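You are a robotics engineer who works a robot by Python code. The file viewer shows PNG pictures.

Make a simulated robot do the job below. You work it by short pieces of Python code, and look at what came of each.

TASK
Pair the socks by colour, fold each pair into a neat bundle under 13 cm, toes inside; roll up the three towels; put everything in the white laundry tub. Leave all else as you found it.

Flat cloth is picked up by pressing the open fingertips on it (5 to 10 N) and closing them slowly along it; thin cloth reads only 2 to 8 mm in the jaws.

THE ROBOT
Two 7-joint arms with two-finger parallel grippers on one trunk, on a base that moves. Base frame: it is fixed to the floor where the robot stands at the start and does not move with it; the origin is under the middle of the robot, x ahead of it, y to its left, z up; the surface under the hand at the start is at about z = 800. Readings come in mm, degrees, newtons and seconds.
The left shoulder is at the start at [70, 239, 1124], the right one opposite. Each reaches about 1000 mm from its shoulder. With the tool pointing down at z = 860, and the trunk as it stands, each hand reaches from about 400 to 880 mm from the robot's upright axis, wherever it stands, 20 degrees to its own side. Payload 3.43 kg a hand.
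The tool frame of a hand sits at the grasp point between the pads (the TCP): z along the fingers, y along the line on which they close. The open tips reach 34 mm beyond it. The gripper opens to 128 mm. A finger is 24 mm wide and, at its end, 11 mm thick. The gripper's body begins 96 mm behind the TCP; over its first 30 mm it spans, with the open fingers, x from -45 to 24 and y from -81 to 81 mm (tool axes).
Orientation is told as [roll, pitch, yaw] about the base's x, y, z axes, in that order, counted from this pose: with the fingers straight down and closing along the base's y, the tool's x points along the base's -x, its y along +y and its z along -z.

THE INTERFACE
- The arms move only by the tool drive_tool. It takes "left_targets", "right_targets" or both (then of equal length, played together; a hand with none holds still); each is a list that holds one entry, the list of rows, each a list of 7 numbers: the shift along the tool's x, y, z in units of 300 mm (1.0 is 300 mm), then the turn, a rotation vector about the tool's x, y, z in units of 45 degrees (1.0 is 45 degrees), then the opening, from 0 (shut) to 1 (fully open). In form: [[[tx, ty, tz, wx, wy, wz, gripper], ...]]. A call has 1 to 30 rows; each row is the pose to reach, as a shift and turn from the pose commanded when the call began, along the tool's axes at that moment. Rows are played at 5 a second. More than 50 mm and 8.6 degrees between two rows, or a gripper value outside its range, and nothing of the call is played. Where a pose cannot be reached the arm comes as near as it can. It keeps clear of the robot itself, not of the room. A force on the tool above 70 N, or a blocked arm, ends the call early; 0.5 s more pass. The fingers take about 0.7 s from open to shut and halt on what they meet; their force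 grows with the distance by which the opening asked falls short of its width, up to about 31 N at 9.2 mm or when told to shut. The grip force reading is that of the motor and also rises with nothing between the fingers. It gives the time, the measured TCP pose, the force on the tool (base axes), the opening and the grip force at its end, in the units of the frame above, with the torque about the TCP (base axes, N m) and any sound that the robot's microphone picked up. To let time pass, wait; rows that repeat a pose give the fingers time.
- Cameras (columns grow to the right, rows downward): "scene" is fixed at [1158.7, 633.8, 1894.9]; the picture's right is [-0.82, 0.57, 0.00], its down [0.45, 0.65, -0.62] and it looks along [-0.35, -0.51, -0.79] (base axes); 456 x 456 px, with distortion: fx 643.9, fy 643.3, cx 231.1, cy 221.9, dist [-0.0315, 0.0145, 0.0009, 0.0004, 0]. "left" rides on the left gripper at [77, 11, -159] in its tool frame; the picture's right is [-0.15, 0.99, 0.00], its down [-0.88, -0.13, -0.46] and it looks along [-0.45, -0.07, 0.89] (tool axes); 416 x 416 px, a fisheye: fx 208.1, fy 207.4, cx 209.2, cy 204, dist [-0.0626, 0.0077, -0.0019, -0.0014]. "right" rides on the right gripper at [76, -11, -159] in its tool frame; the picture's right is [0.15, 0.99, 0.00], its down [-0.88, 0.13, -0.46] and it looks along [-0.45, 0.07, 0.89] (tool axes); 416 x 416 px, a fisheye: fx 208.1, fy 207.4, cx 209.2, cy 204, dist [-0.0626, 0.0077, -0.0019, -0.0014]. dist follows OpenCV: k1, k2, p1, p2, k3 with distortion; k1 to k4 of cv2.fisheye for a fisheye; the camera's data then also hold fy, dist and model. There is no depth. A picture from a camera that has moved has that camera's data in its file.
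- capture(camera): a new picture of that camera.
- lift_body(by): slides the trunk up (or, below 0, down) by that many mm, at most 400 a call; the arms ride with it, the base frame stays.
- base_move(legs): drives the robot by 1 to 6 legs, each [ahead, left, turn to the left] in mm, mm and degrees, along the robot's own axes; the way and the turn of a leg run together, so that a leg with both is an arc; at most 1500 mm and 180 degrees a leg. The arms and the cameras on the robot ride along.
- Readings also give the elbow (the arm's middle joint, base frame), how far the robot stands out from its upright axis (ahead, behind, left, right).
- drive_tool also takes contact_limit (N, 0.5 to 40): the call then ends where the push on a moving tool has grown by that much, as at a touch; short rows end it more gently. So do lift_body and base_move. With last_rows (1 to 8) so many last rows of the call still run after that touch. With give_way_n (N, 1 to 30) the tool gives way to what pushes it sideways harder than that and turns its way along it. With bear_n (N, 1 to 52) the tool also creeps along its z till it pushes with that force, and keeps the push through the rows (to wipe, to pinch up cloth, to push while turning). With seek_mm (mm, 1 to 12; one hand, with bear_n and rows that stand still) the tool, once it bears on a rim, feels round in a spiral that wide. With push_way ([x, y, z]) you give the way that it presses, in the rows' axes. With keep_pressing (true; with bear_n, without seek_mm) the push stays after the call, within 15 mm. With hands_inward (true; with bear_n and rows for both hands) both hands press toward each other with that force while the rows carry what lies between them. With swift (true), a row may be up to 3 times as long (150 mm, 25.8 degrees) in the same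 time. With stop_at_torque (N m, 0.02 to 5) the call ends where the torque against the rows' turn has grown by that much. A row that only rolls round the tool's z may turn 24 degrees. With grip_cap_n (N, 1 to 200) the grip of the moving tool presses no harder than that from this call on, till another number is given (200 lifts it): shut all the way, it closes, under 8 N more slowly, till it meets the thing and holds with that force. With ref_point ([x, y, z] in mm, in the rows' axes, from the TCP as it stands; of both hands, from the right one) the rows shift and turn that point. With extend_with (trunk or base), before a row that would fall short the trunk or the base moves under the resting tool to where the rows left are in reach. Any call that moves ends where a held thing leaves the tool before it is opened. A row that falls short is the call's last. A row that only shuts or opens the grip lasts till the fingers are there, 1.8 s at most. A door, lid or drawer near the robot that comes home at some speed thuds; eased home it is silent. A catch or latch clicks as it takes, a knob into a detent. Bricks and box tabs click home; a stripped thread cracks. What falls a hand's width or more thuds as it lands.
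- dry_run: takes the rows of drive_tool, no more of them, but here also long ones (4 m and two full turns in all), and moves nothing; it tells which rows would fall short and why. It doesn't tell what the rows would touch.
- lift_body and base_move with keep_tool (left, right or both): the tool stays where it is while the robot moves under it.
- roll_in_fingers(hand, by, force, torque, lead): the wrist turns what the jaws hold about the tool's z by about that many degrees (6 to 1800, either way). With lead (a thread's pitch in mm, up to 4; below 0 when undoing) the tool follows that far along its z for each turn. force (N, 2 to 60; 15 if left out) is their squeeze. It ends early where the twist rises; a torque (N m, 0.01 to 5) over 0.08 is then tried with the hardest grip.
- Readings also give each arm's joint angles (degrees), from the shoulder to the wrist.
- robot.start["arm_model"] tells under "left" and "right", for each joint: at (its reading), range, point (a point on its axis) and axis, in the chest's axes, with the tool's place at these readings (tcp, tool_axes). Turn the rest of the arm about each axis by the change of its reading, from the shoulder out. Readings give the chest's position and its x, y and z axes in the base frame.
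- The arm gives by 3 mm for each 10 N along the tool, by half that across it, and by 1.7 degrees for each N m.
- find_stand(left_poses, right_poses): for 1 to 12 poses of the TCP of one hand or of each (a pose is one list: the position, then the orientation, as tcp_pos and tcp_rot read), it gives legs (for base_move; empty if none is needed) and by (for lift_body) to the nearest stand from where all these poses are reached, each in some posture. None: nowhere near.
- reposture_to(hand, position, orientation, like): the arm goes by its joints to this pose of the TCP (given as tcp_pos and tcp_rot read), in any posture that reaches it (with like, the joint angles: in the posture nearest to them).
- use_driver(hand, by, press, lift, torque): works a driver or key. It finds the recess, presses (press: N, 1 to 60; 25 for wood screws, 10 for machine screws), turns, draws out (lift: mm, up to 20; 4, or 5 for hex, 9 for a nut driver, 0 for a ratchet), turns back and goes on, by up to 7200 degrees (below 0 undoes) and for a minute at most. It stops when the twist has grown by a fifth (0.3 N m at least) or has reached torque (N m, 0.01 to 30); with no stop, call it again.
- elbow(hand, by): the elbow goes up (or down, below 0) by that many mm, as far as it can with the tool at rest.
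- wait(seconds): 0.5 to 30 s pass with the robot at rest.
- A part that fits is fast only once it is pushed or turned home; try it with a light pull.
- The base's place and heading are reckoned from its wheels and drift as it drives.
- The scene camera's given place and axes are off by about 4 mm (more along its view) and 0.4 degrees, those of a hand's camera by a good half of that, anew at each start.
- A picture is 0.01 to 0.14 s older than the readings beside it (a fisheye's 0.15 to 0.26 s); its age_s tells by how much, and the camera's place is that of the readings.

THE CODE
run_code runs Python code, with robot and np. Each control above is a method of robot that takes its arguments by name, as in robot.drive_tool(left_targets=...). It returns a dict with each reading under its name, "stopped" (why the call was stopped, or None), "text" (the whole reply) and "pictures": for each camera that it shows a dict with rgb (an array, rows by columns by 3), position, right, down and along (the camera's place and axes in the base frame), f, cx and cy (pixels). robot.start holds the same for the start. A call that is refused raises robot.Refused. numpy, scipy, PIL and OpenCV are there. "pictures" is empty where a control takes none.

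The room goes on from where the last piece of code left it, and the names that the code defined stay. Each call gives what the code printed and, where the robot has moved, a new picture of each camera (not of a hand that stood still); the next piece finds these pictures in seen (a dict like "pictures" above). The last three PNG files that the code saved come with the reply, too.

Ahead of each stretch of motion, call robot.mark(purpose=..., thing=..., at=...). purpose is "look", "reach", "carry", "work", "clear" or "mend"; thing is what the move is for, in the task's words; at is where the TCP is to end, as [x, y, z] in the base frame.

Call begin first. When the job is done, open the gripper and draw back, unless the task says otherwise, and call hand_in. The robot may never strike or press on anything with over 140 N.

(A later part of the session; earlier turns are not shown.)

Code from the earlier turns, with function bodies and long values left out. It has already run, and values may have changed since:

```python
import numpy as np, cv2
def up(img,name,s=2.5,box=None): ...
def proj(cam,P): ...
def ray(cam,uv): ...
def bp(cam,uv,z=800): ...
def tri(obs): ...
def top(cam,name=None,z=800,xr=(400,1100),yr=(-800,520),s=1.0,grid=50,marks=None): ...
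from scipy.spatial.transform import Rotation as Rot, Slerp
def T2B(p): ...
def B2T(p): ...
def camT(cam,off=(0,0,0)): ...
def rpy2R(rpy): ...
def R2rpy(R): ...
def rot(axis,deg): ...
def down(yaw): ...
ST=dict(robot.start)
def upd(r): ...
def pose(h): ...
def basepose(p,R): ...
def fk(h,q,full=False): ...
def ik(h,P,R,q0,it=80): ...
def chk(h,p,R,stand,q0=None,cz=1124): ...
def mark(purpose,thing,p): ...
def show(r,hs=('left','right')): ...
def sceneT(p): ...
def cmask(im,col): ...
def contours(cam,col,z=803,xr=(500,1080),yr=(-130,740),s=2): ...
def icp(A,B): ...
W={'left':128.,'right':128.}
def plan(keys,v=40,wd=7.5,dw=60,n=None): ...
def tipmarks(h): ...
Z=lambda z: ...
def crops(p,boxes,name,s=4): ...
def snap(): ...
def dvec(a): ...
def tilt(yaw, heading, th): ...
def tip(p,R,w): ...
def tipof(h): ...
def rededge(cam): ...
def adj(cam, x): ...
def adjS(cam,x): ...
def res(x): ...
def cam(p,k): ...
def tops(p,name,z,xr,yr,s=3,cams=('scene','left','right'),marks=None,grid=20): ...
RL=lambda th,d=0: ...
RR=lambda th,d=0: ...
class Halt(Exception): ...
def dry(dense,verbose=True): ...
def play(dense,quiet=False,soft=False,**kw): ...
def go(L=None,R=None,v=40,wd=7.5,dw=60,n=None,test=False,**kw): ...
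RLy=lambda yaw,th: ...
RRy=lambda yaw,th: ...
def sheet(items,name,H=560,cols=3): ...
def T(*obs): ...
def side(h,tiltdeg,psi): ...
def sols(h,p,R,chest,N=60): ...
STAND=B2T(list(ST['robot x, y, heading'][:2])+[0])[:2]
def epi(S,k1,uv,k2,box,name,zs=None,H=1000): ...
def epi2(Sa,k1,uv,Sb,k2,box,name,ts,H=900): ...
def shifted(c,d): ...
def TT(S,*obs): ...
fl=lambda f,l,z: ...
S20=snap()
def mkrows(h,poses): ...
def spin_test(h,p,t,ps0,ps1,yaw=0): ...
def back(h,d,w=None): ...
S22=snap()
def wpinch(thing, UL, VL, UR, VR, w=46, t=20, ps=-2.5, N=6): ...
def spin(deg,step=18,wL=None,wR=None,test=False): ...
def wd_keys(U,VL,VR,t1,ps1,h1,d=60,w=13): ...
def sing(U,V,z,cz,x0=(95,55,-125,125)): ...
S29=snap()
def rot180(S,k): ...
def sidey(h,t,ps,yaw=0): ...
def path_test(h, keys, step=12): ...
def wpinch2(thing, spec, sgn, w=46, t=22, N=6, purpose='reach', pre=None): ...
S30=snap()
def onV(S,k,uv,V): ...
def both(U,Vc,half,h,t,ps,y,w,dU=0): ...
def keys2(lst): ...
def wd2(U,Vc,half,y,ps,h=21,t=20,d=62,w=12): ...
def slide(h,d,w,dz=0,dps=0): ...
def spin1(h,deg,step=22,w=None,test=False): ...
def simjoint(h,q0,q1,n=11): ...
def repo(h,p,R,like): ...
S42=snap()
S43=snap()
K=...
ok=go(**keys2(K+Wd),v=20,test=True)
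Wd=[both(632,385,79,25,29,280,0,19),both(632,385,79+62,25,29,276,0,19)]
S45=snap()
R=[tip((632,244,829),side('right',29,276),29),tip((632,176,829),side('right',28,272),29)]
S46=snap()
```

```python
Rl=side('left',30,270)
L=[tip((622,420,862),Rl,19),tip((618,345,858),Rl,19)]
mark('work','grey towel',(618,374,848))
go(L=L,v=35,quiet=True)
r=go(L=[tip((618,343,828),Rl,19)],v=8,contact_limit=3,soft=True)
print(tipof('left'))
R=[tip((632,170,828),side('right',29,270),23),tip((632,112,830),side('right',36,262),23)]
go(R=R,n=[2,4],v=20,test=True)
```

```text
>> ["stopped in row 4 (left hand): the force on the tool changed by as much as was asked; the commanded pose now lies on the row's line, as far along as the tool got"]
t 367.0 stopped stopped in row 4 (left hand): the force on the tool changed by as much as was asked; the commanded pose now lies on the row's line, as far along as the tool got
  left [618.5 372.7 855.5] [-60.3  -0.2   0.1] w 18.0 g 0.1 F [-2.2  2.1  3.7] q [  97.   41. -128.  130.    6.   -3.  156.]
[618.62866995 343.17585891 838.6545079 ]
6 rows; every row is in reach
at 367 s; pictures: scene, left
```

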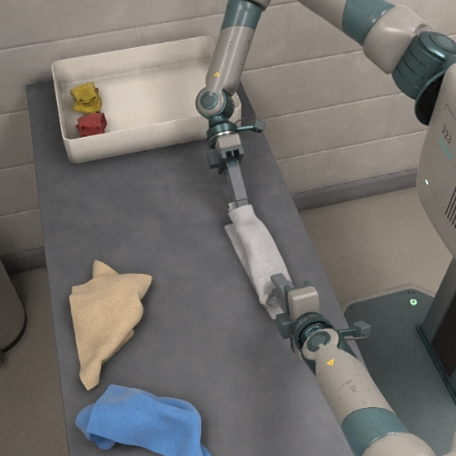

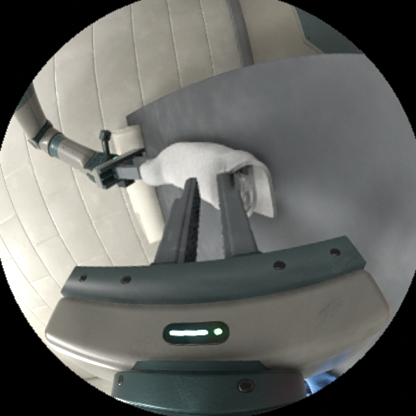

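```python
mark('clear','grey towel',R[-1][0])
r=go(R=R,n=[2,4],v=20)
S47=snap()
sheet([(S47,'scene',(170,130,400,360)),(S47,'left',(100,70,320,290)),(S47,'right',(100,70,320,290))],'a.png',H=660)
tops(S47,'b.png',818,(520,760),(80,480),s=2.5,grid=20,cams=('scene',),marks=tipmarks('left')+tipmarks('right'))
```

```text
t 369.0 stopped None
  right [632.1  84.  849.7] [53.7 -6.5  4.7] w 22.8 g 0.3 F [-1.   1.3 -1.5] q [ 119.   73. -148.  117.  -28.   40.  165.]
at 369 s; pictures: scene, right, a.png, b.png
```

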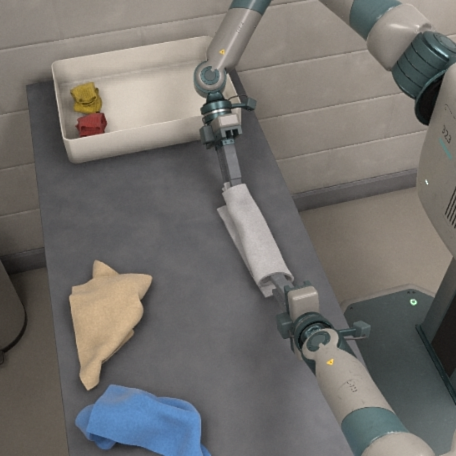

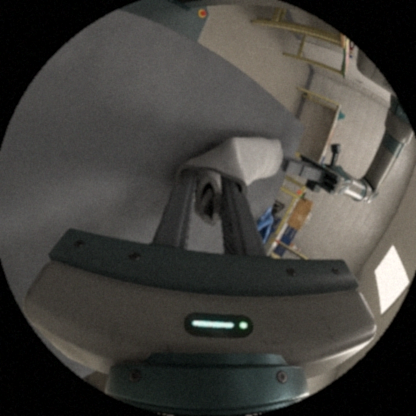

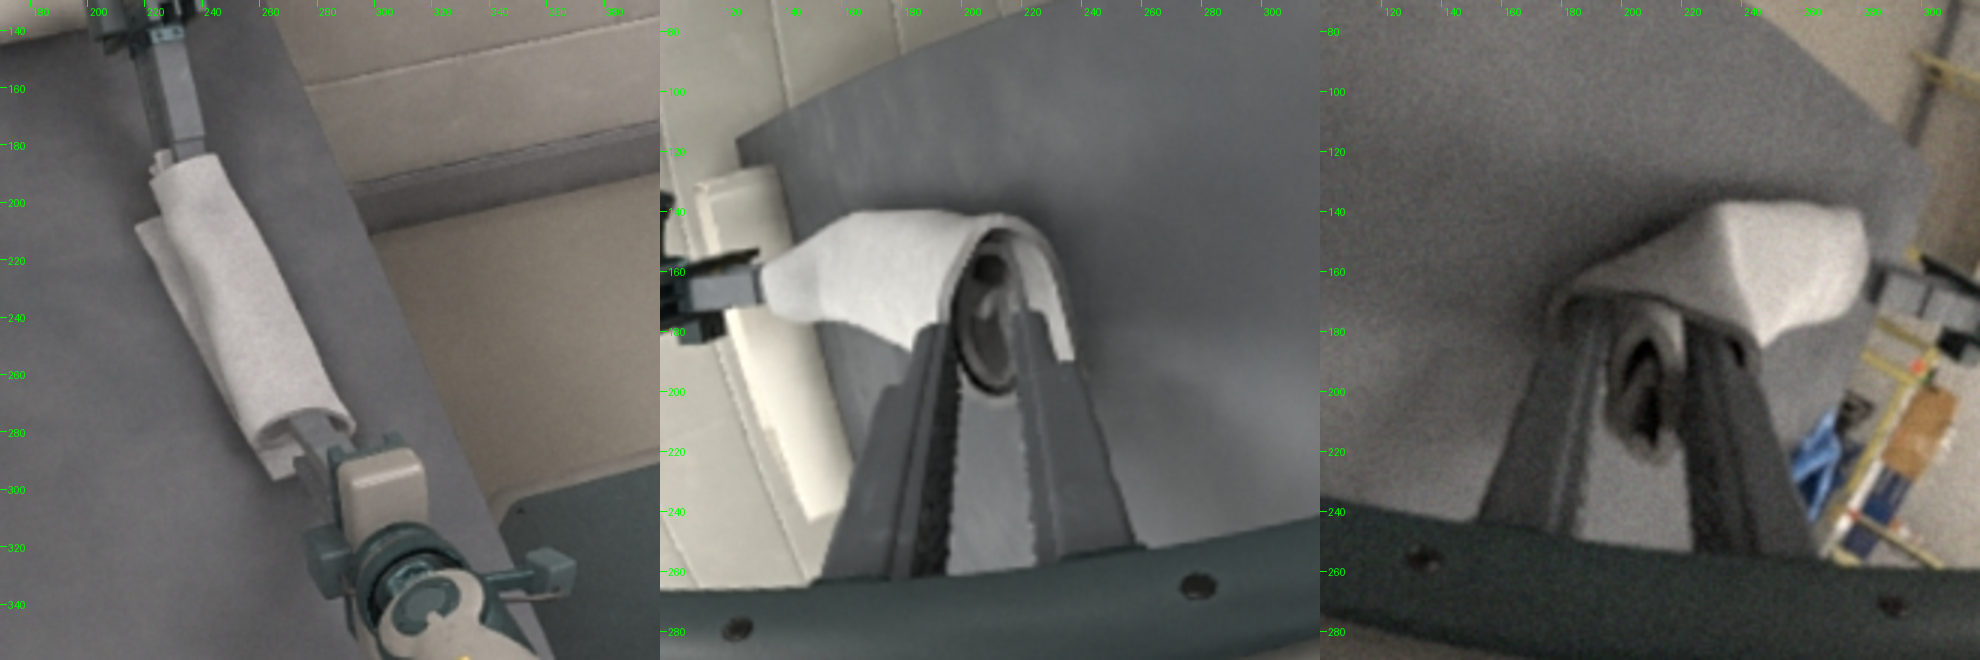

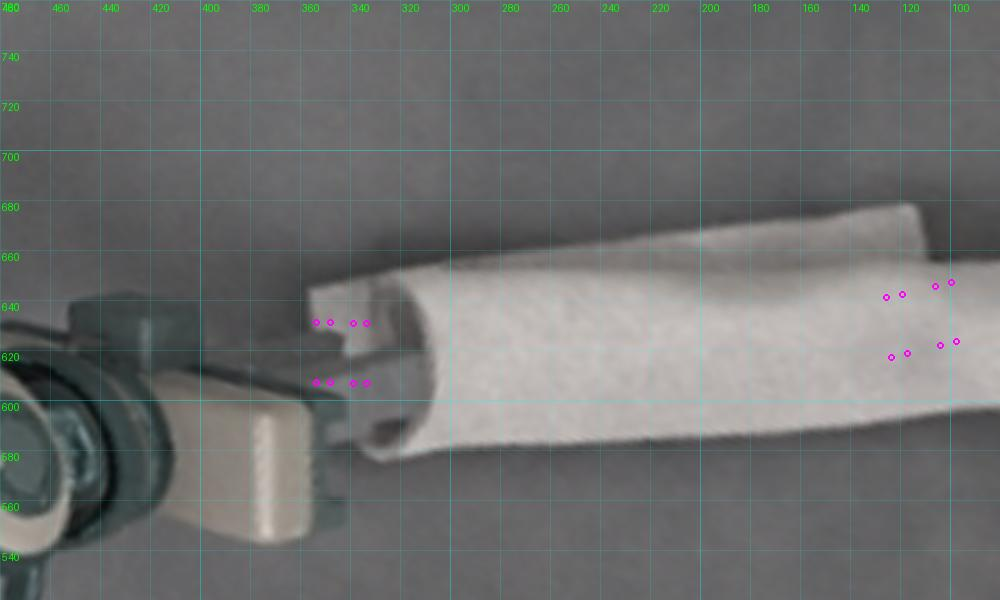

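```python
show(r)
print(tipof('left'),tipof('right'))
crops(S47,[('right',(150,120,290,260)),('scene',(200,150,290,240)),('left',(150,120,260,240))],'a.png',5.5)
```

```text
t 369.0 stopped None
  left [618.7 372.8 854.9] [-60.1  -0.2   0.1] w 18.4 g 0.1 F [-2.   2.   0.6] q [  97.   41. -128.  130.    6.   -3.  156.]
  right [632.1  84.  849.7] [53.7 -6.5  4.7] w 22.8 g 0.3 F [-1.   1.3 -1.5] q [ 119.   73. -148.  117.  -28.   40.  165.]
[618.81757103 343.30127371 837.9515201 ] [632.10442061 111.51868726 829.70094049]
at 369 s; pictures: a.png
```

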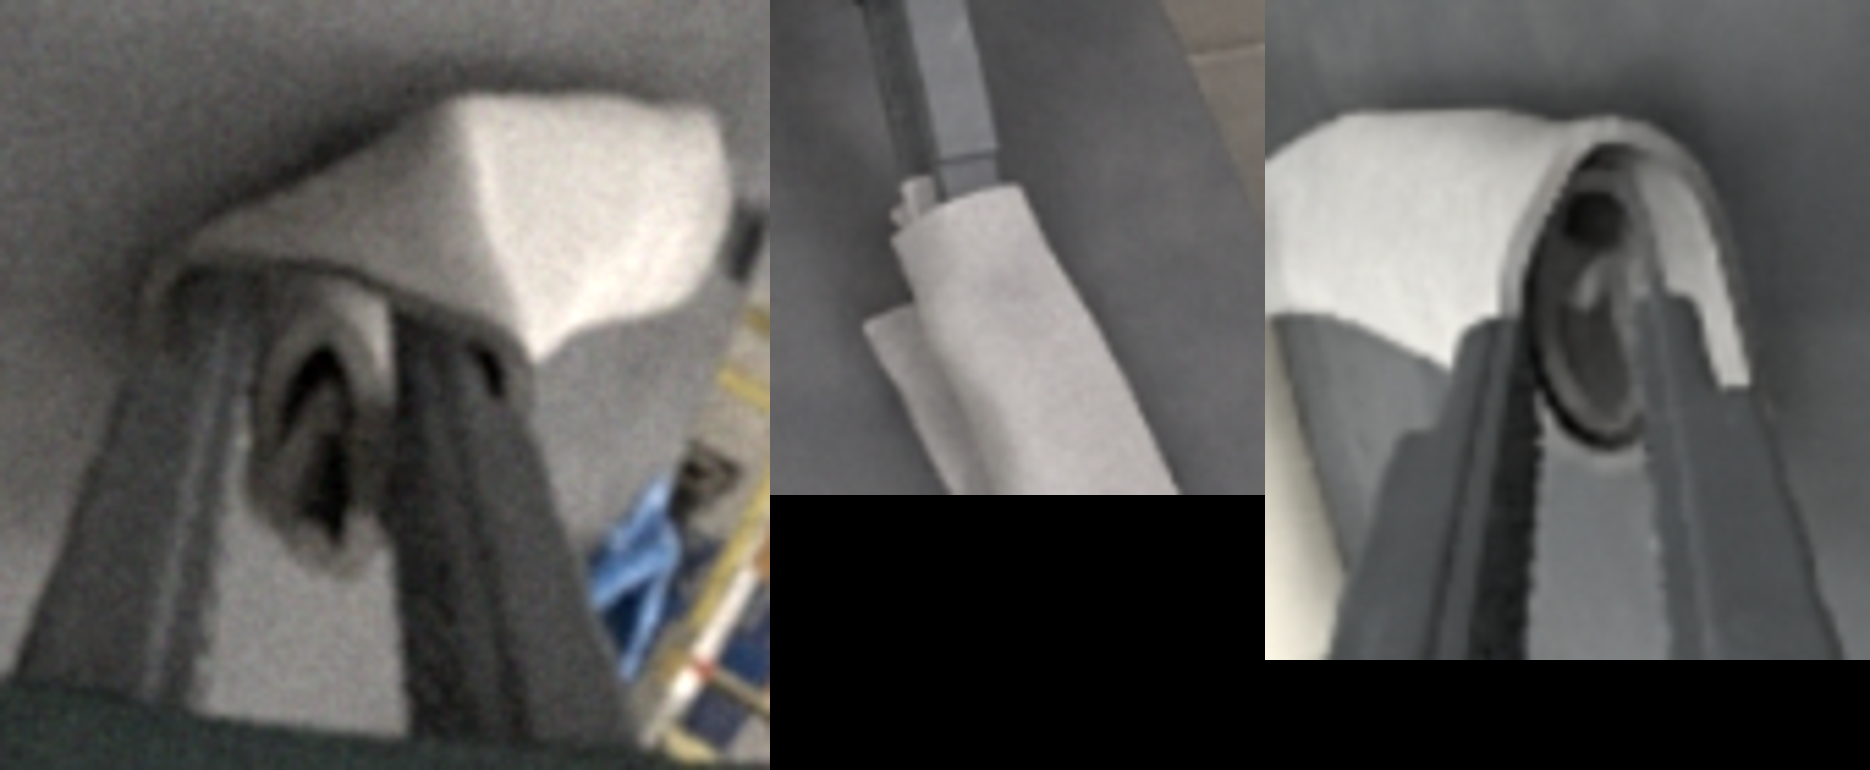

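```python
Rl=side('left',32,180)
L=[tip((618,362,868),side('left',31,245),45),tip((616,325,866),Rl,94),tip((615,298,819),Rl,94)]
mark('mend','grey towel',L[-1][0])
go(L=L,v=[20,25,14],wd=8.3,quiet=True)
r=go(L=[(None,None,34),(None,None,20),(None,None,20)],n=[4,1,1])
S48=snap()
sheet([(S48,'scene',(170,130,400,360)),(S48,'left',(100,70,320,290)),(S48,'right',(100,70,320,290))],'a.png',H=660)
```

```text
t 381.0 stopped None
  left [614.2 327.6 837.4] [ -0.1 -58.  -90. ] w 21.2 g 4.9 F [-1.   2.2  1.2] q [  99.   30. -133.  129.  -30.  -11.  107.]
at 381 s; pictures: scene, left, a.png
```

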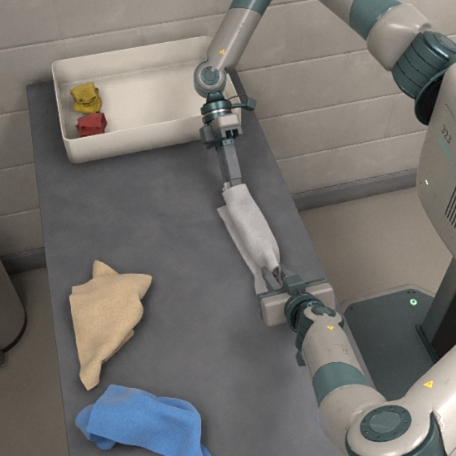

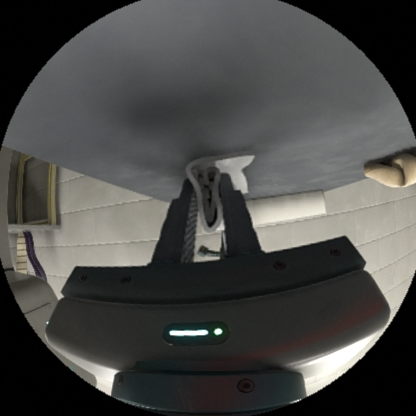

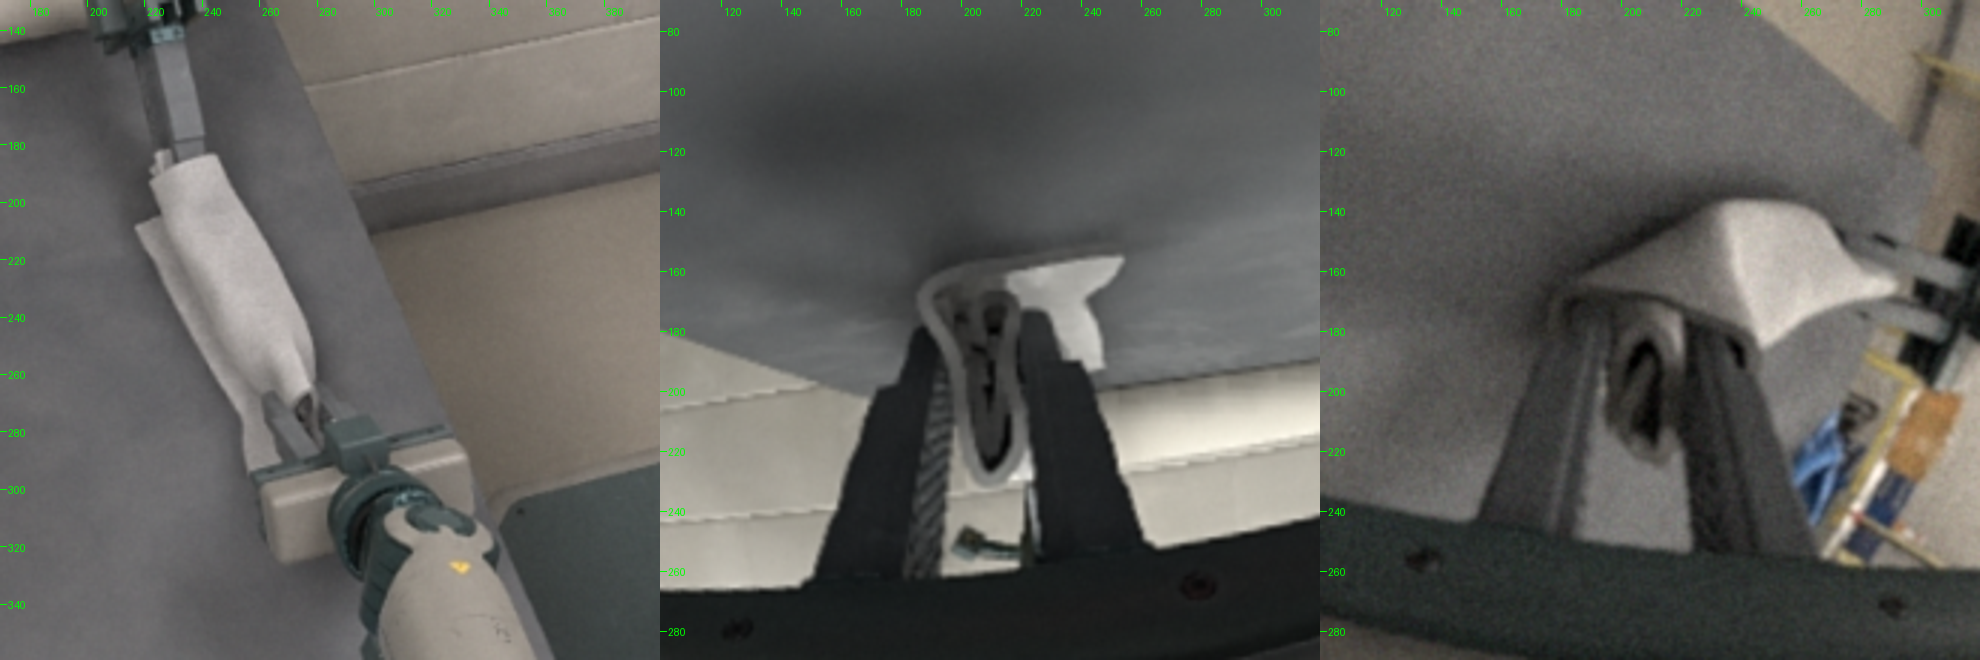

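```python
L=[(None,None,14),tip((615,360,819),side('left',32,180),14)]
R=[(None,None,25),(None,None,25)]
mark('mend','grey towel',L[-1][0])
r=go(L=L,R=R,n=[1,4],v=20)
S49=snap()
sheet([(S49,'scene',(170,130,400,360)),(S49,'left',(100,70,320,290)),(S49,'right',(100,70,320,290))],'a.png',H=660)
tops(S49,'b.png',818,(520,760),(80,480),s=2.5,grid=20,cams=('scene',),marks=tipmarks('left')+tipmarks('right'))
```

```text
t 384.0 stopped None
  left [615.5 388.9 836.6] [ -0.1 -58.  -90.1] w 17.4 g 12.7 F [-0.9  2.2  1.5] q [  99.   40. -133.  130.  -32.   -3.  103.]
  right [632.4  84.6 850.1] [53.9 -6.3  4.6] w 25.6 g 0.0 F [-1.4  1.8 -1.2] q [ 118.   73. -148.  117.  -28.   40.  165.]
at 384 s; pictures: scene, left, a.png, b.png
```

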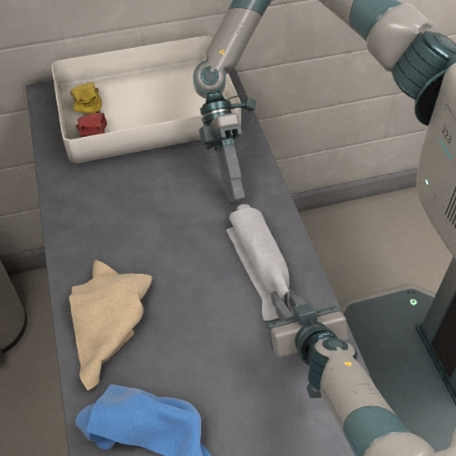

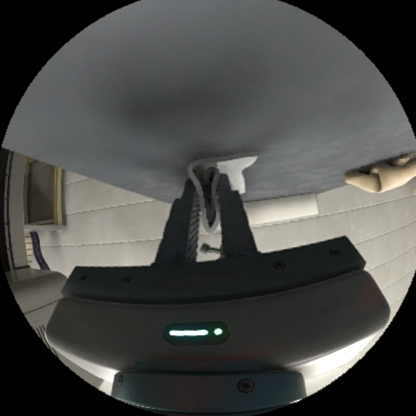

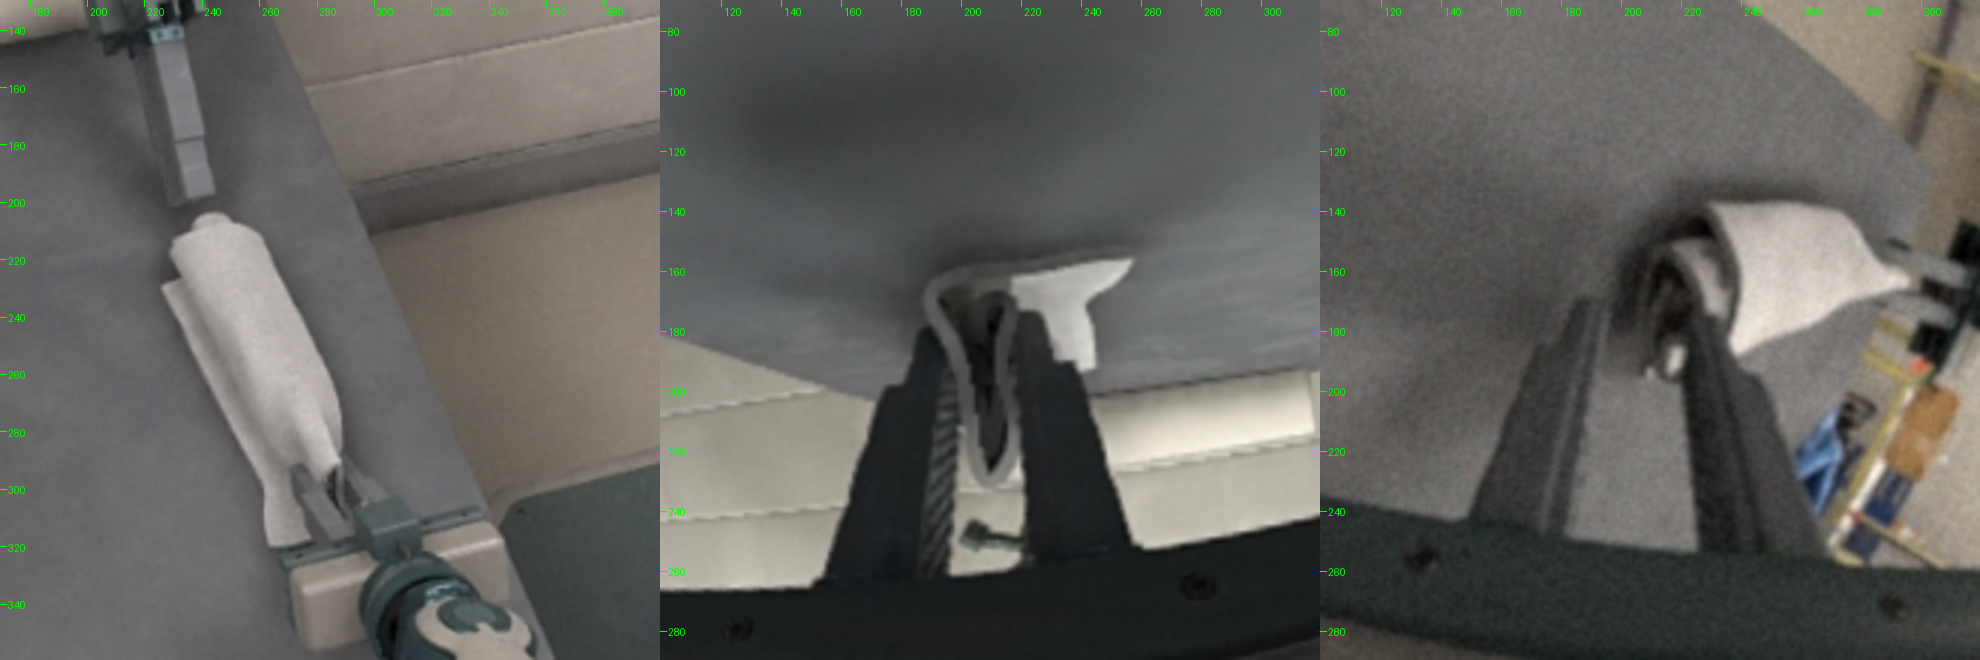

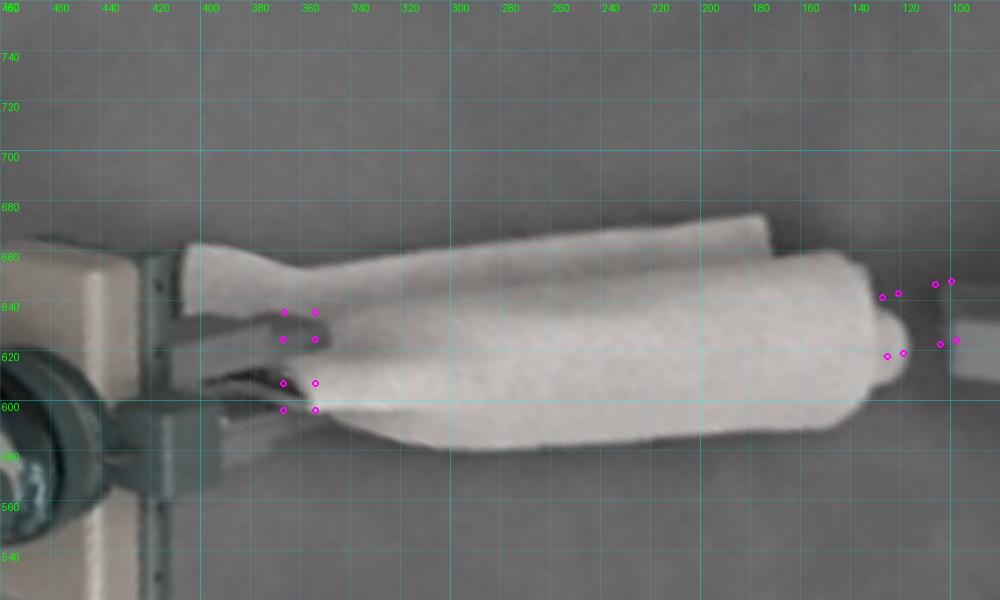

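```python
def ikpath(h,poses,q0=None,n=6):
    q=np.array(ST[h+'_joint angles'] if q0 is None else q0,float); p0,R0_=pose(h) if q0 is None else (lambda a:(a[0]+np.array([STAND[0]+5,STAND[1],1124]),a[1]))(fk(h,q))
    for p,R,*_ in poses:
        sl=Slerp([0,1],Rot.from_matrix([R0_,R]))
        for f in np.arange(1,n+1)/n:
            q,e1,e2=ik(h,p0*(1-f)+np.array(p)*f-np.array([STAND[0]+5,STAND[1],1124]),sl(f).as_matrix(),q)
        el=fk(h,q,True)[2][3]+np.array([STAND[0]+5,STAND[1],1124])
        print(h,np.round(p),np.round(q),round(e1,1),round(e2,1),'elbow',np.round(el)); p0,R0_=np.array(p),R
    return q
for ps in(180,0):
    Rg=side('right',90,ps)
    mid=[tip((635,150,900),side('right',50,220),60)] if ps==180 else [tip((635,150,900),side('right',40,180),60),tip((635,180,900),side('right',60,90),60)]
    Rp=rot('z',90)@Rg
    ikpath('right',mid+[tip((617,265,806),Rg,90),tip((680,0,990),rot('z',45)@Rg,90),tip((712,-300,900),Rp,0),tip((712,-350,818),rot('x',-30)@Rp,0)]); print()
```

```text
right [635. 128. 926.] [ 122.   70. -132.  126.  -55.   46.  164.] 0.3 0.1 elbow [ 411. -260. 1197.]
right [617. 265. 840.] [ 135.   -4. -146.  131.  -63.   14.  171.] 100.0 12.3 elbow [ 571.  179. 1410.]
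right [ 680.   -0. 1024.] [ 127.   63. -116.  116.  -72.   91.   94.] 0.0 0.0 elbow [ 437. -235. 1247.]
right [ 712. -300.  934.] [ 113.   77. -113.   80.  -85.   91.    2.] 0.1 0.0 elbow [ 375. -277. 1163.]
right [ 712. -333.  847.] [  99.   76. -113.   92. -117.   86.   21.] 0.0 0.0 elbow [ 389. -274. 1133.]

right [635. 124. 922.] [  99.   76. -110.  123.  -50.   49.  116.] 0.0 0.0 elbow [ 384. -275. 1135.]
right [635. 163. 929.] [  99.   66. -100.  130.  -73.   60.   60.] 0.0 0.0 elbow [ 459. -243. 1153.]
right [617. 265. 840.] [  94.   32. -105.  130.  -95.   78.    9.] 0.0 0.0 elbow [ 634.  -65. 1148.]
right [ 680.   -0. 1024.] [ 117.   65. -103.  116.  -74.   96.  -84.] 0.0 0.0 elbow [ 445. -240. 1217.]
right [ 712. -300.  934.] [  98.   78.  -94.   80.  -89.   95. -171.] 1.2 6.9 elbow [ 375. -278. 1141.]
right [ 712. -333.  847.] [ 104.   75. -120.   92. -116.   84. -158.] 0.1 0.0 elbow [ 392. -273. 1144.]
at 384 s; pictures: none, as the robot has not moved
```

```python
sheet([(S30,'right',(270,130,400,300)),(S30,'left',(60,80,200,200)),(S49,'scene',(50,250,170,400)),(S22,'left',(10,135,100,240)),(S42,'right',(320,200,410,310)),(S20,'right',(230,120,320,235))],'a.png',H=640)
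sheet([(S30,'right',(230,70,350,150)),(S30,'left',(5,165,135,310)),(S49,'scene',(65,370,225,456)),(S29,'left',(370,110,416,190)),(S43,'right',(45,95,150,150)),(S20,'right',(225,50,320,135))],'b.png',H=640)
```

```text
at 384 s; pictures: a.png, b.png
```

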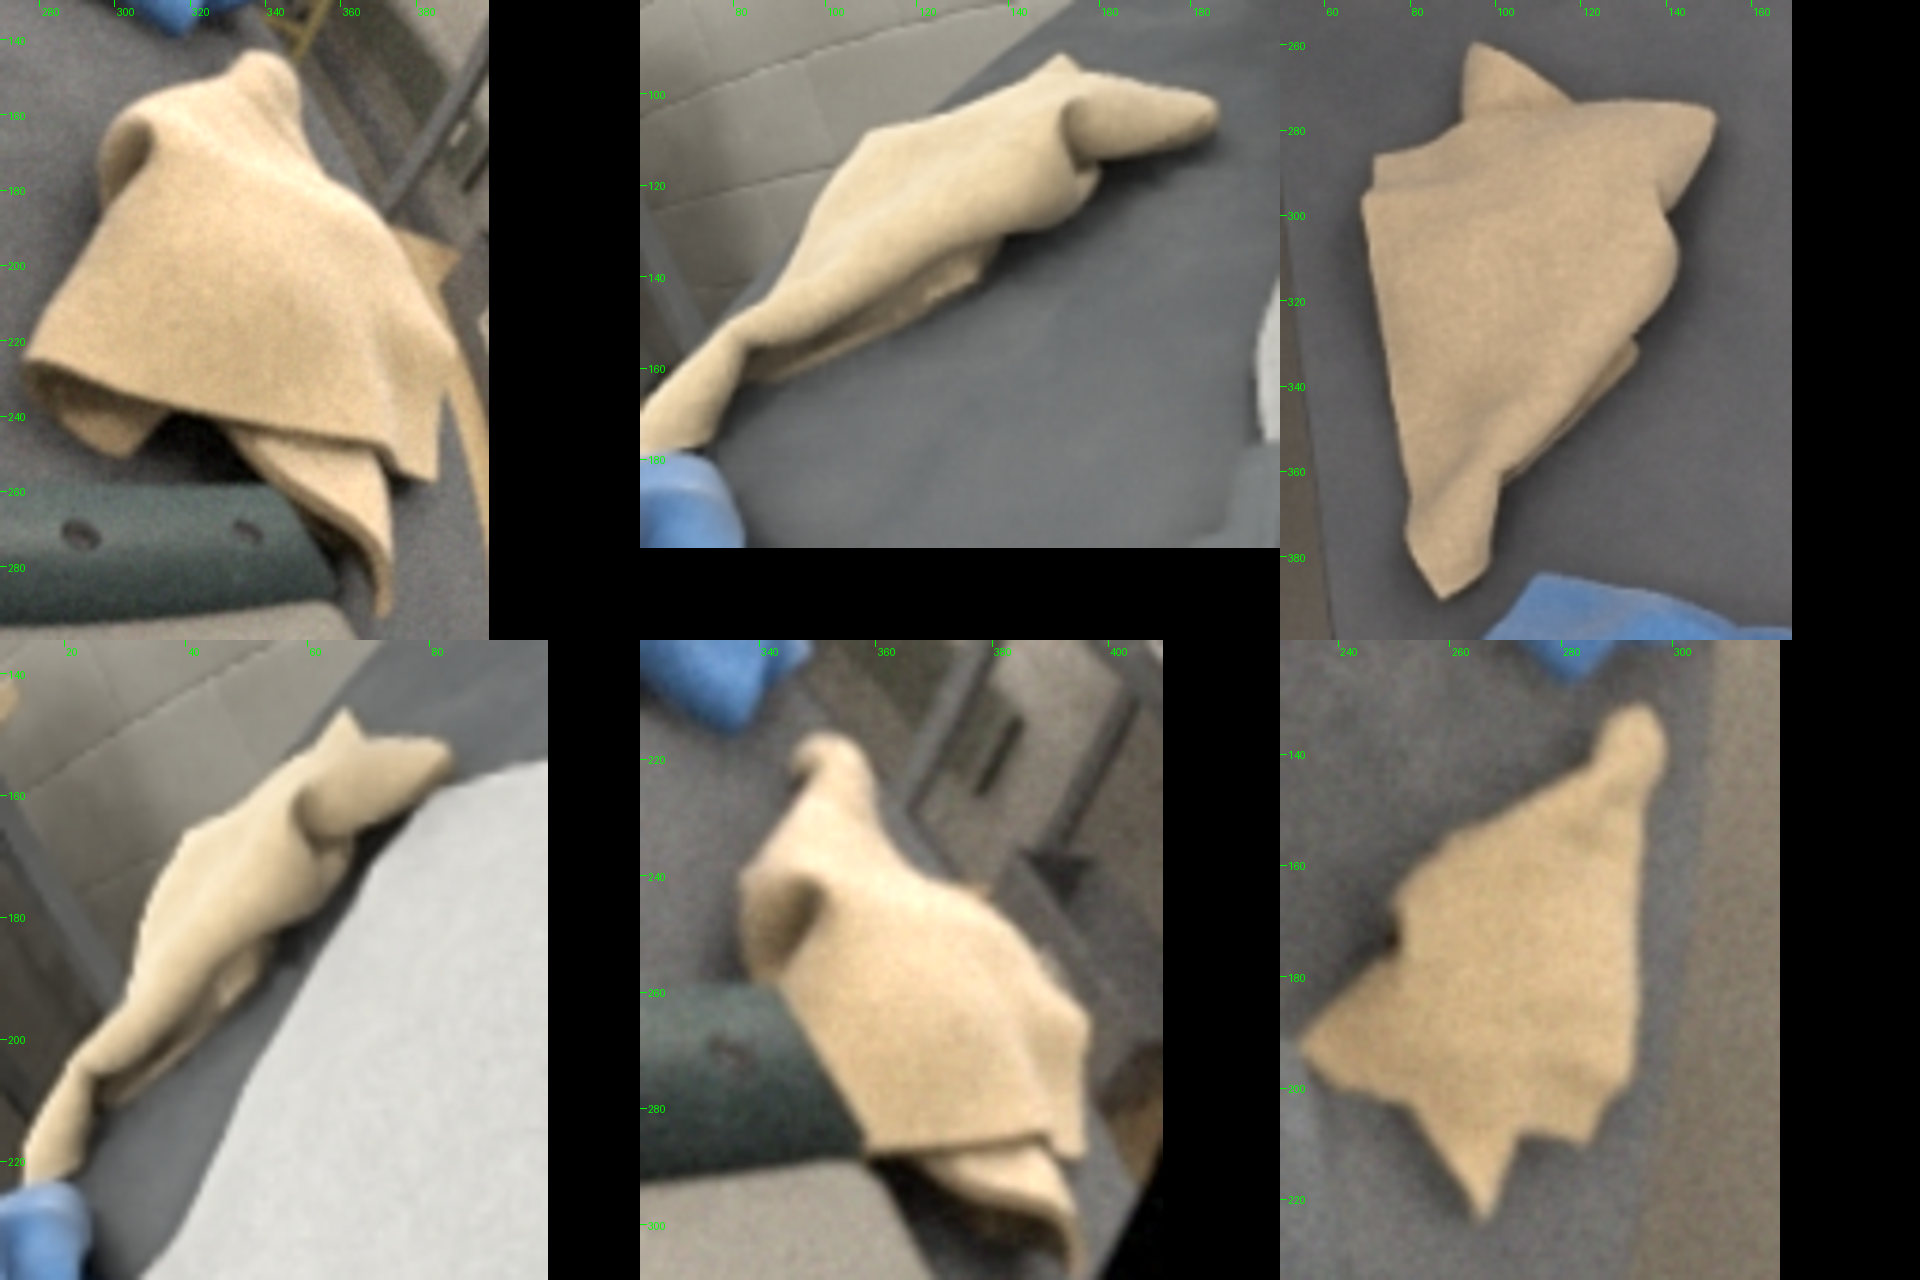

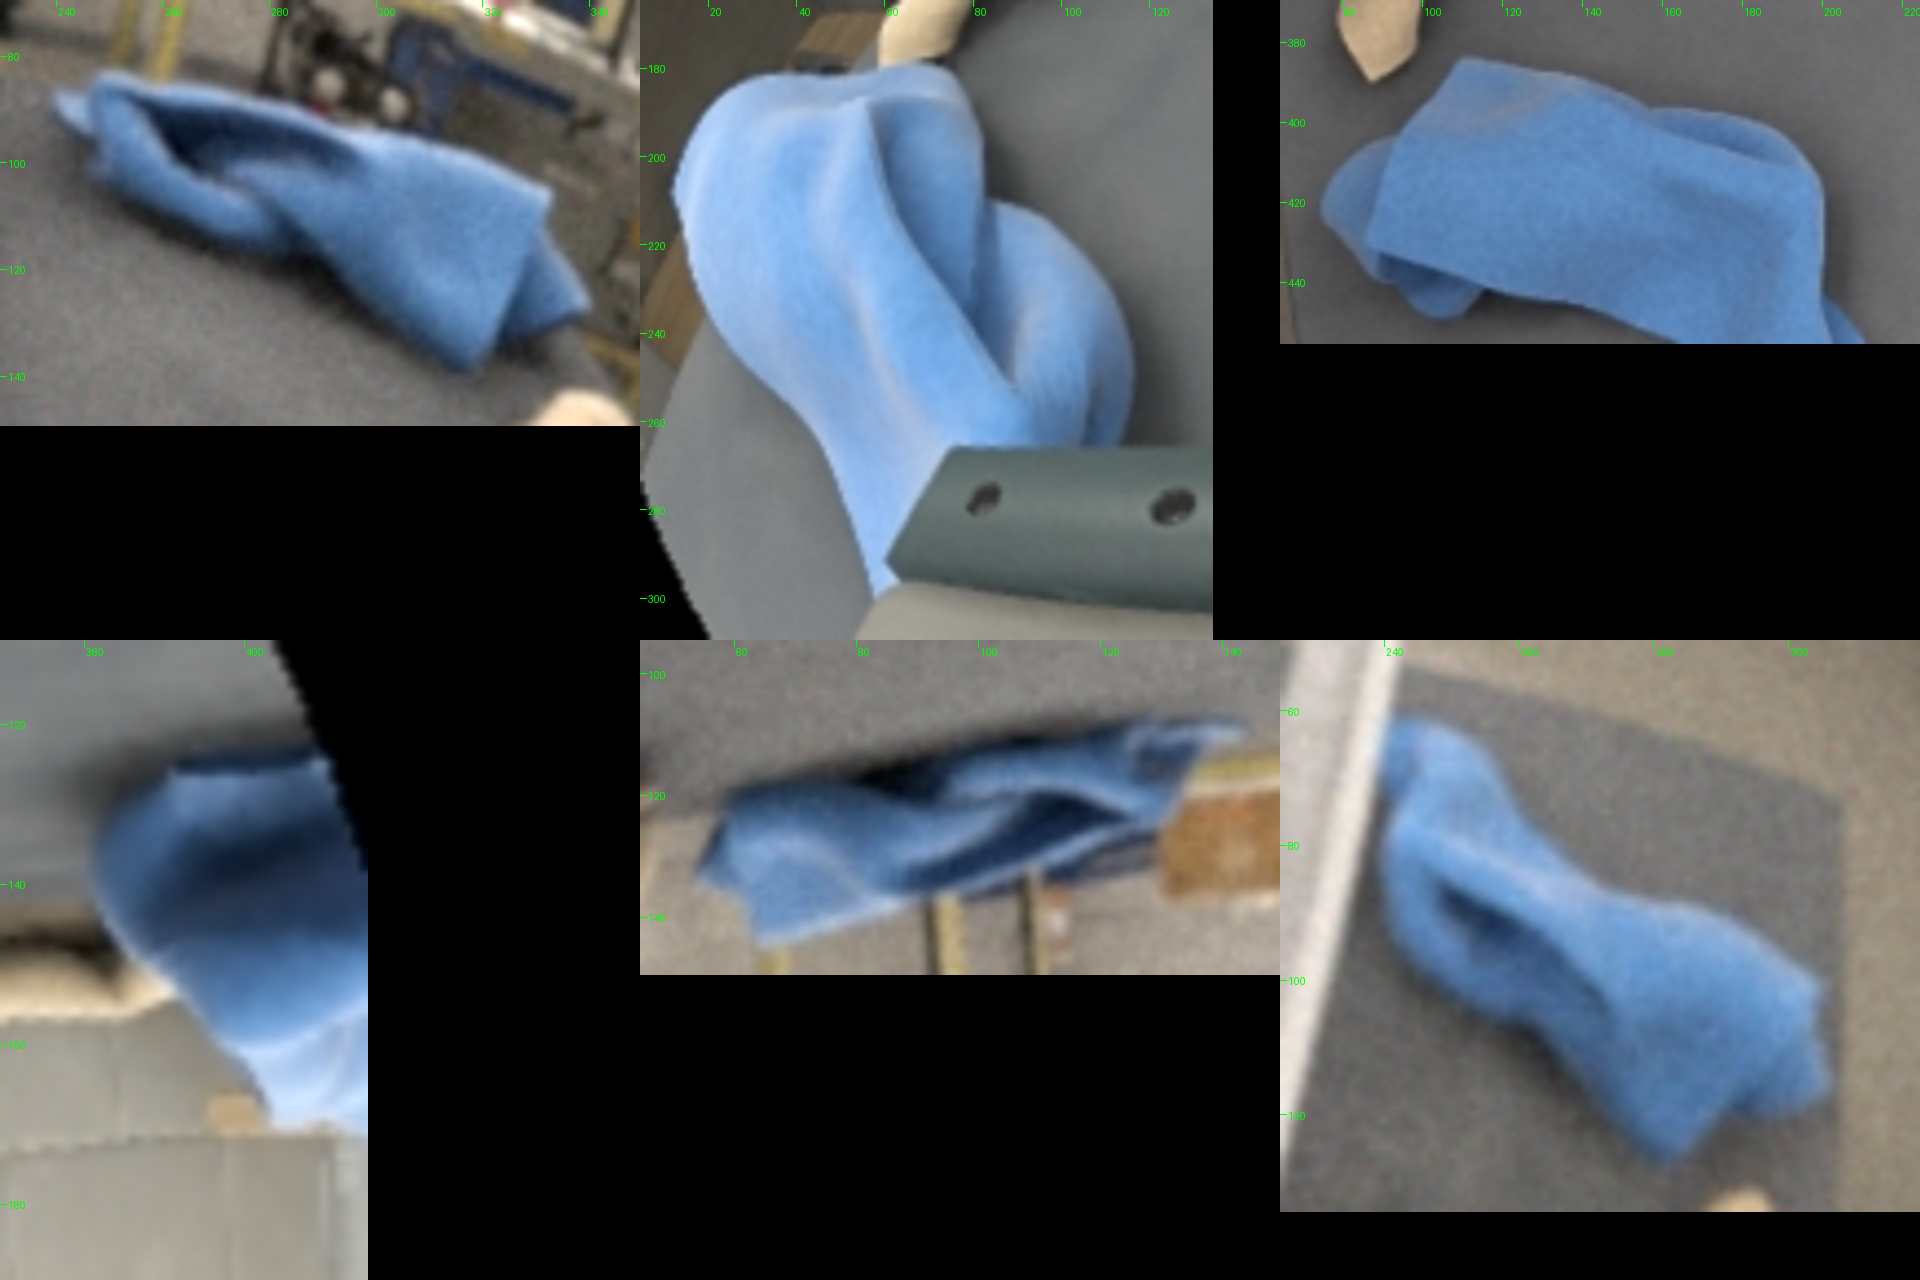

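```python
def spin2(dl,dr,step=22,wL=None,wR=None):
    N=int(np.ceil(max(abs(dl),abs(dr))/step))+1
    inc=np.ones(N); inc[0]=inc[-1]=0.5; a=np.cumsum(inc)/inc.sum()
    rows={}
    for h,s,w,d in(('left',-1,wL,dl),('right',1,wR,dr)):
        w=W[h] if w is None else w
        rows[h+'_targets']=[[[0,0,0,0,0,float(s*x*d/45),float(np.interp(i+1,[0,N],[W[h],w])/128)] for i,x in enumerate(a)]]
    t=robot.dry_run(**rows)['text']
    if 'every row is in reach' not in t: print(t[:600]); raise Halt('dry')
    r=upd(robot.drive_tool(**rows))
    for h,w in(('left',wL),('right',wR)):
        if w is not None: W[h]=w
    show(r); print({k:np.round(B2T(ST[k])) for k in ST if 'elbow' in k})
    if r['stopped']: raise Halt(r['stopped'])
    return r
L=[(None,None,66),tip((618,410,858),side('left',30,175),66),tip((660,500,940),side('left',20,150),50)]
R=[tip((632,104,840),side('right',37,256),25),tip((634,110,870),side('right',40,240),30),tip((640,135,905),side('right',50,215),40)]
mark('clear','grey towel',L[-1][0])
go(L=L,R=R,n=[2,3,4],v=35,wd=8.2,quiet=True)
mark('reach','grey towel',(617,265,840))
r=spin2(-130,-165,wL=40,wR=70)
L=[tip((740,600,1040),side('left',8,0),40)]
R=[tip((619,262,900),side('right',90,0),92)]
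r=go(L=L,R=R,wd=8.2)
S50=snap()
tops(S50,'b.png',822,(520,760),(80,480),s=1.6,grid=20,cams=('scene','right'),marks=tipmarks('right'))
```

```text
t 389.5 stopped None
  left [660.2 532.3 951.6] [ 43.3  61.8 136.9] w 41.2 g 0.1 F [-1.3  3.5 -0.5] q [ 62.  69. -70. 122. -42.  42. -47.]
  right [639.2 113.6 930.8] [ -32.3   24.5 -147.1] w 69.6 g 0.1 F [-1.3  0.9 -1.5] q [ 102.   75. -105.  126.  -61.   56.    0.]
{'left_elbow': array([ 423.,  998., 1046.]), 'right_elbow': array([ 397., -275., 1143.])}
t 392.5 stopped None
  left [ 739.7  634.4 1044.4] [ 0.1 82.2 90.3] w 41.2 g 0.0 F [-0.6  3.3 -0.4] q [ 60.  68. -57. 100. -22.  63. -79.]
  right [618.5 263.6 934.5] [ -0.1  -0.1 -89.8] w 91.6 g 0.0 F [-0.   0.3  0. ] q [ 112.   31. -107.  131.  -79.   74.    5.]
at 392 s; pictures: scene, right, left, b.png
```

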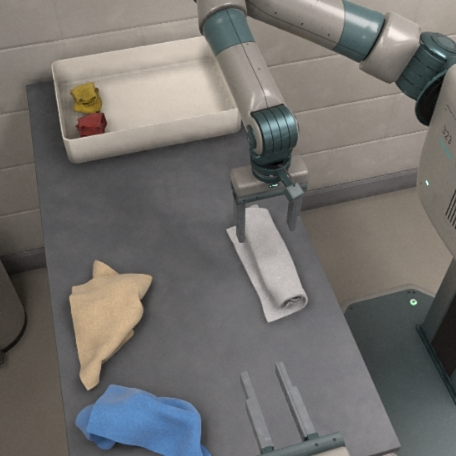

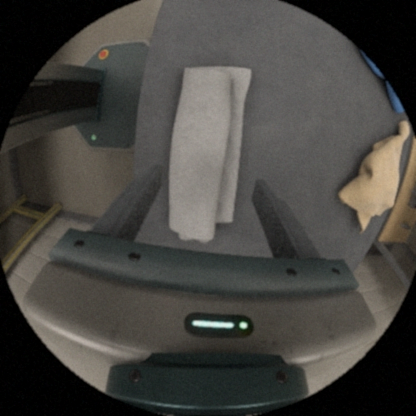

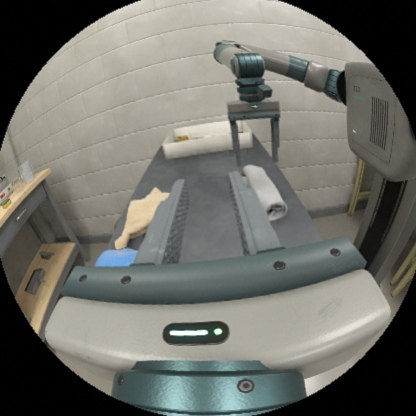

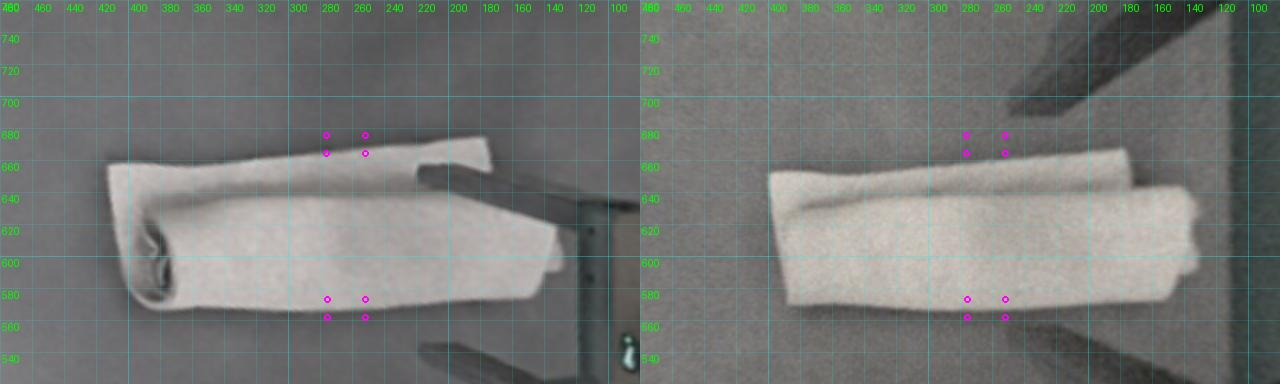

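```python
Rg=side('right',90,0)
R=[tip((605,268,850),Rg,92),tip((604,268,807),Rg,92)]
go(R=R,v=[30,16],quiet=True)
r=go(R=[(None,None,30),(None,None,15),(None,None,15)],n=[4,1,1])
R=[tip((610,262,860),Rg,15),tip((650,190,985),rot('z',15)@Rg,15)]
mark('carry','grey towel',(712,-350,860))
r=go(R=R,v=[18,30])
S51=snap()
sheet([(S51,'scene',(130,100,380,350)),(S51,'left',(120,70,320,270)),(S51,'right',(60,0,360,300))],'a.png',H=660)
```

```text
t 397.2 stopped None
  right [604.5 267.2 841. ] [  0.    0.1 -90.1] w 19.6 g 13.9 F [-0.1  0.8  0.8] q [ 103.   29. -114.  134.  -94.   70.   13.]
t 399.5 stopped None
  right [ 650.   189.7 1018.6] [ -0.    0.2 -75.1] w 17.4 g 7.8 F [-0.6 -0.1 -0.5] q [ 119.   43. -103.  126.  -69.   84.  -26.]
at 401 s; pictures: scene, right, a.png
```

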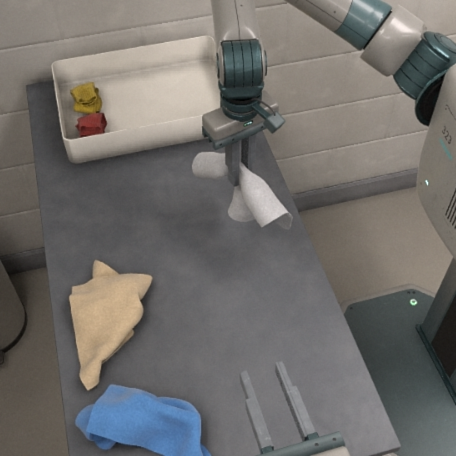

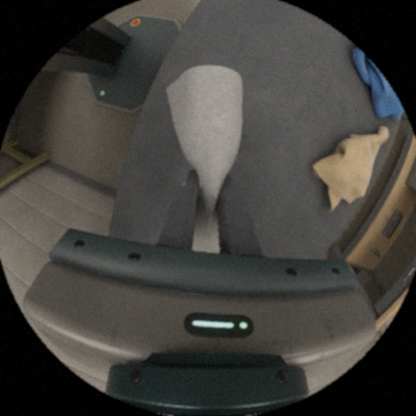

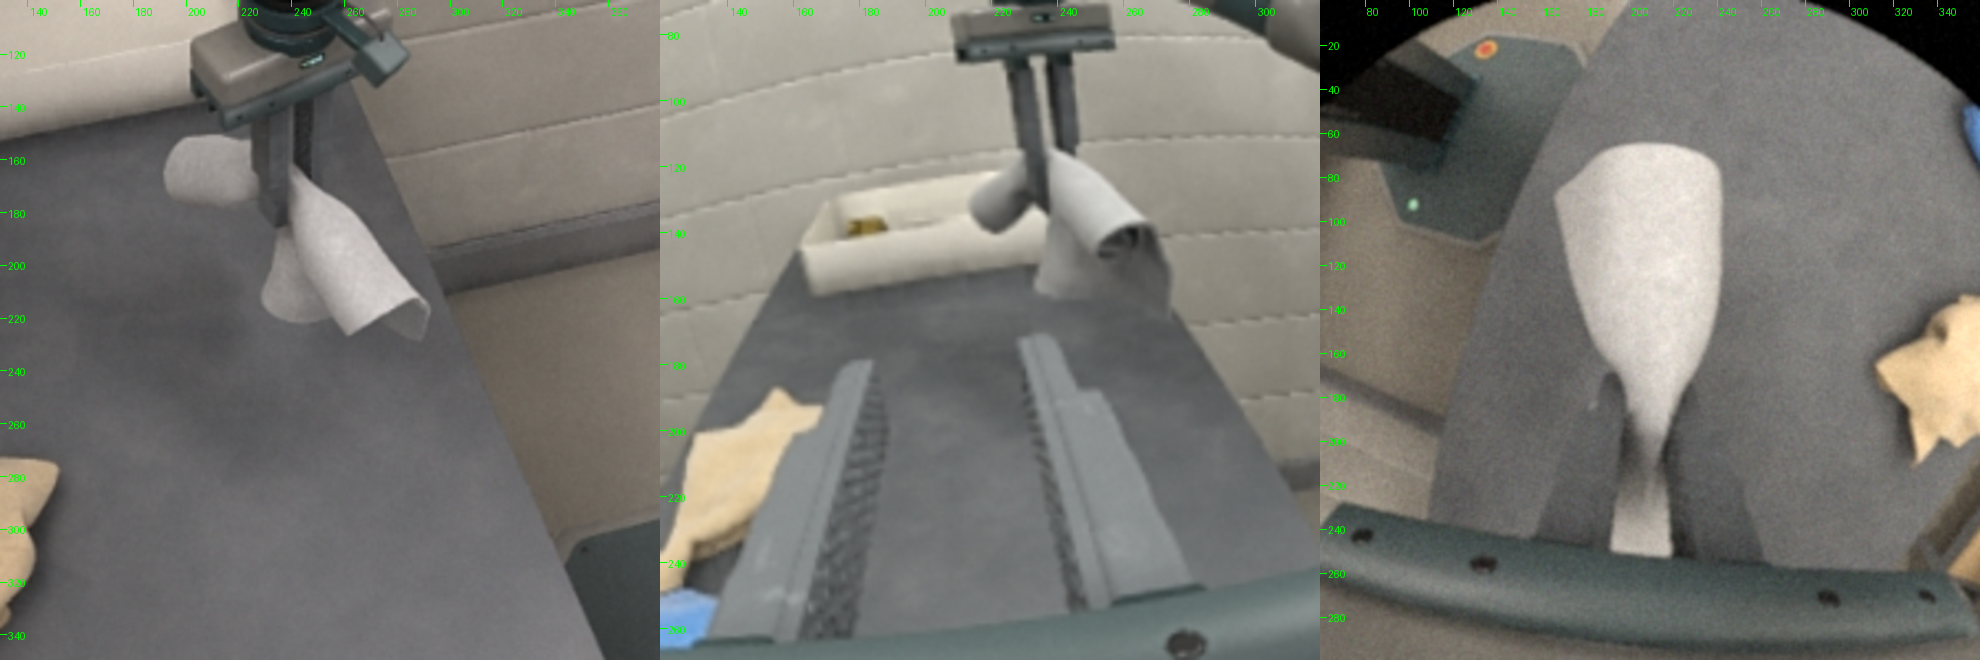

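```python
S52=snap()
print(tipof('right'))
print('right end',T((S52,'scene',(194,165)),(S52,'left',(216,133))))
print('left end front',T((S52,'scene',(262,226)),(S52,'left',(252,146))))
print('left tail corner',T((S52,'scene',(290,228)),(S52,'left',(274,167))))
print('tail flute',T((S52,'scene',(230,218)),(S52,'left',(233,158))))
crops(S52,[('scene',(170,120,310,250)),('left',(195,95,295,185))],'a.png',8)
```

```text
[649.97228385 189.78959451 984.60020714]
right end (array([716., 103., 956.]), array([2.6, 2.6]))
left end front (array([635., 295., 965.]), array([1.8, 1.8]))
left tail corner (array([561., 251., 878.]), array([0.4, 0.4]))
tail flute (array([676., 215., 905.]), array([0.7, 0.7]))
at 401 s; pictures: a.png
```

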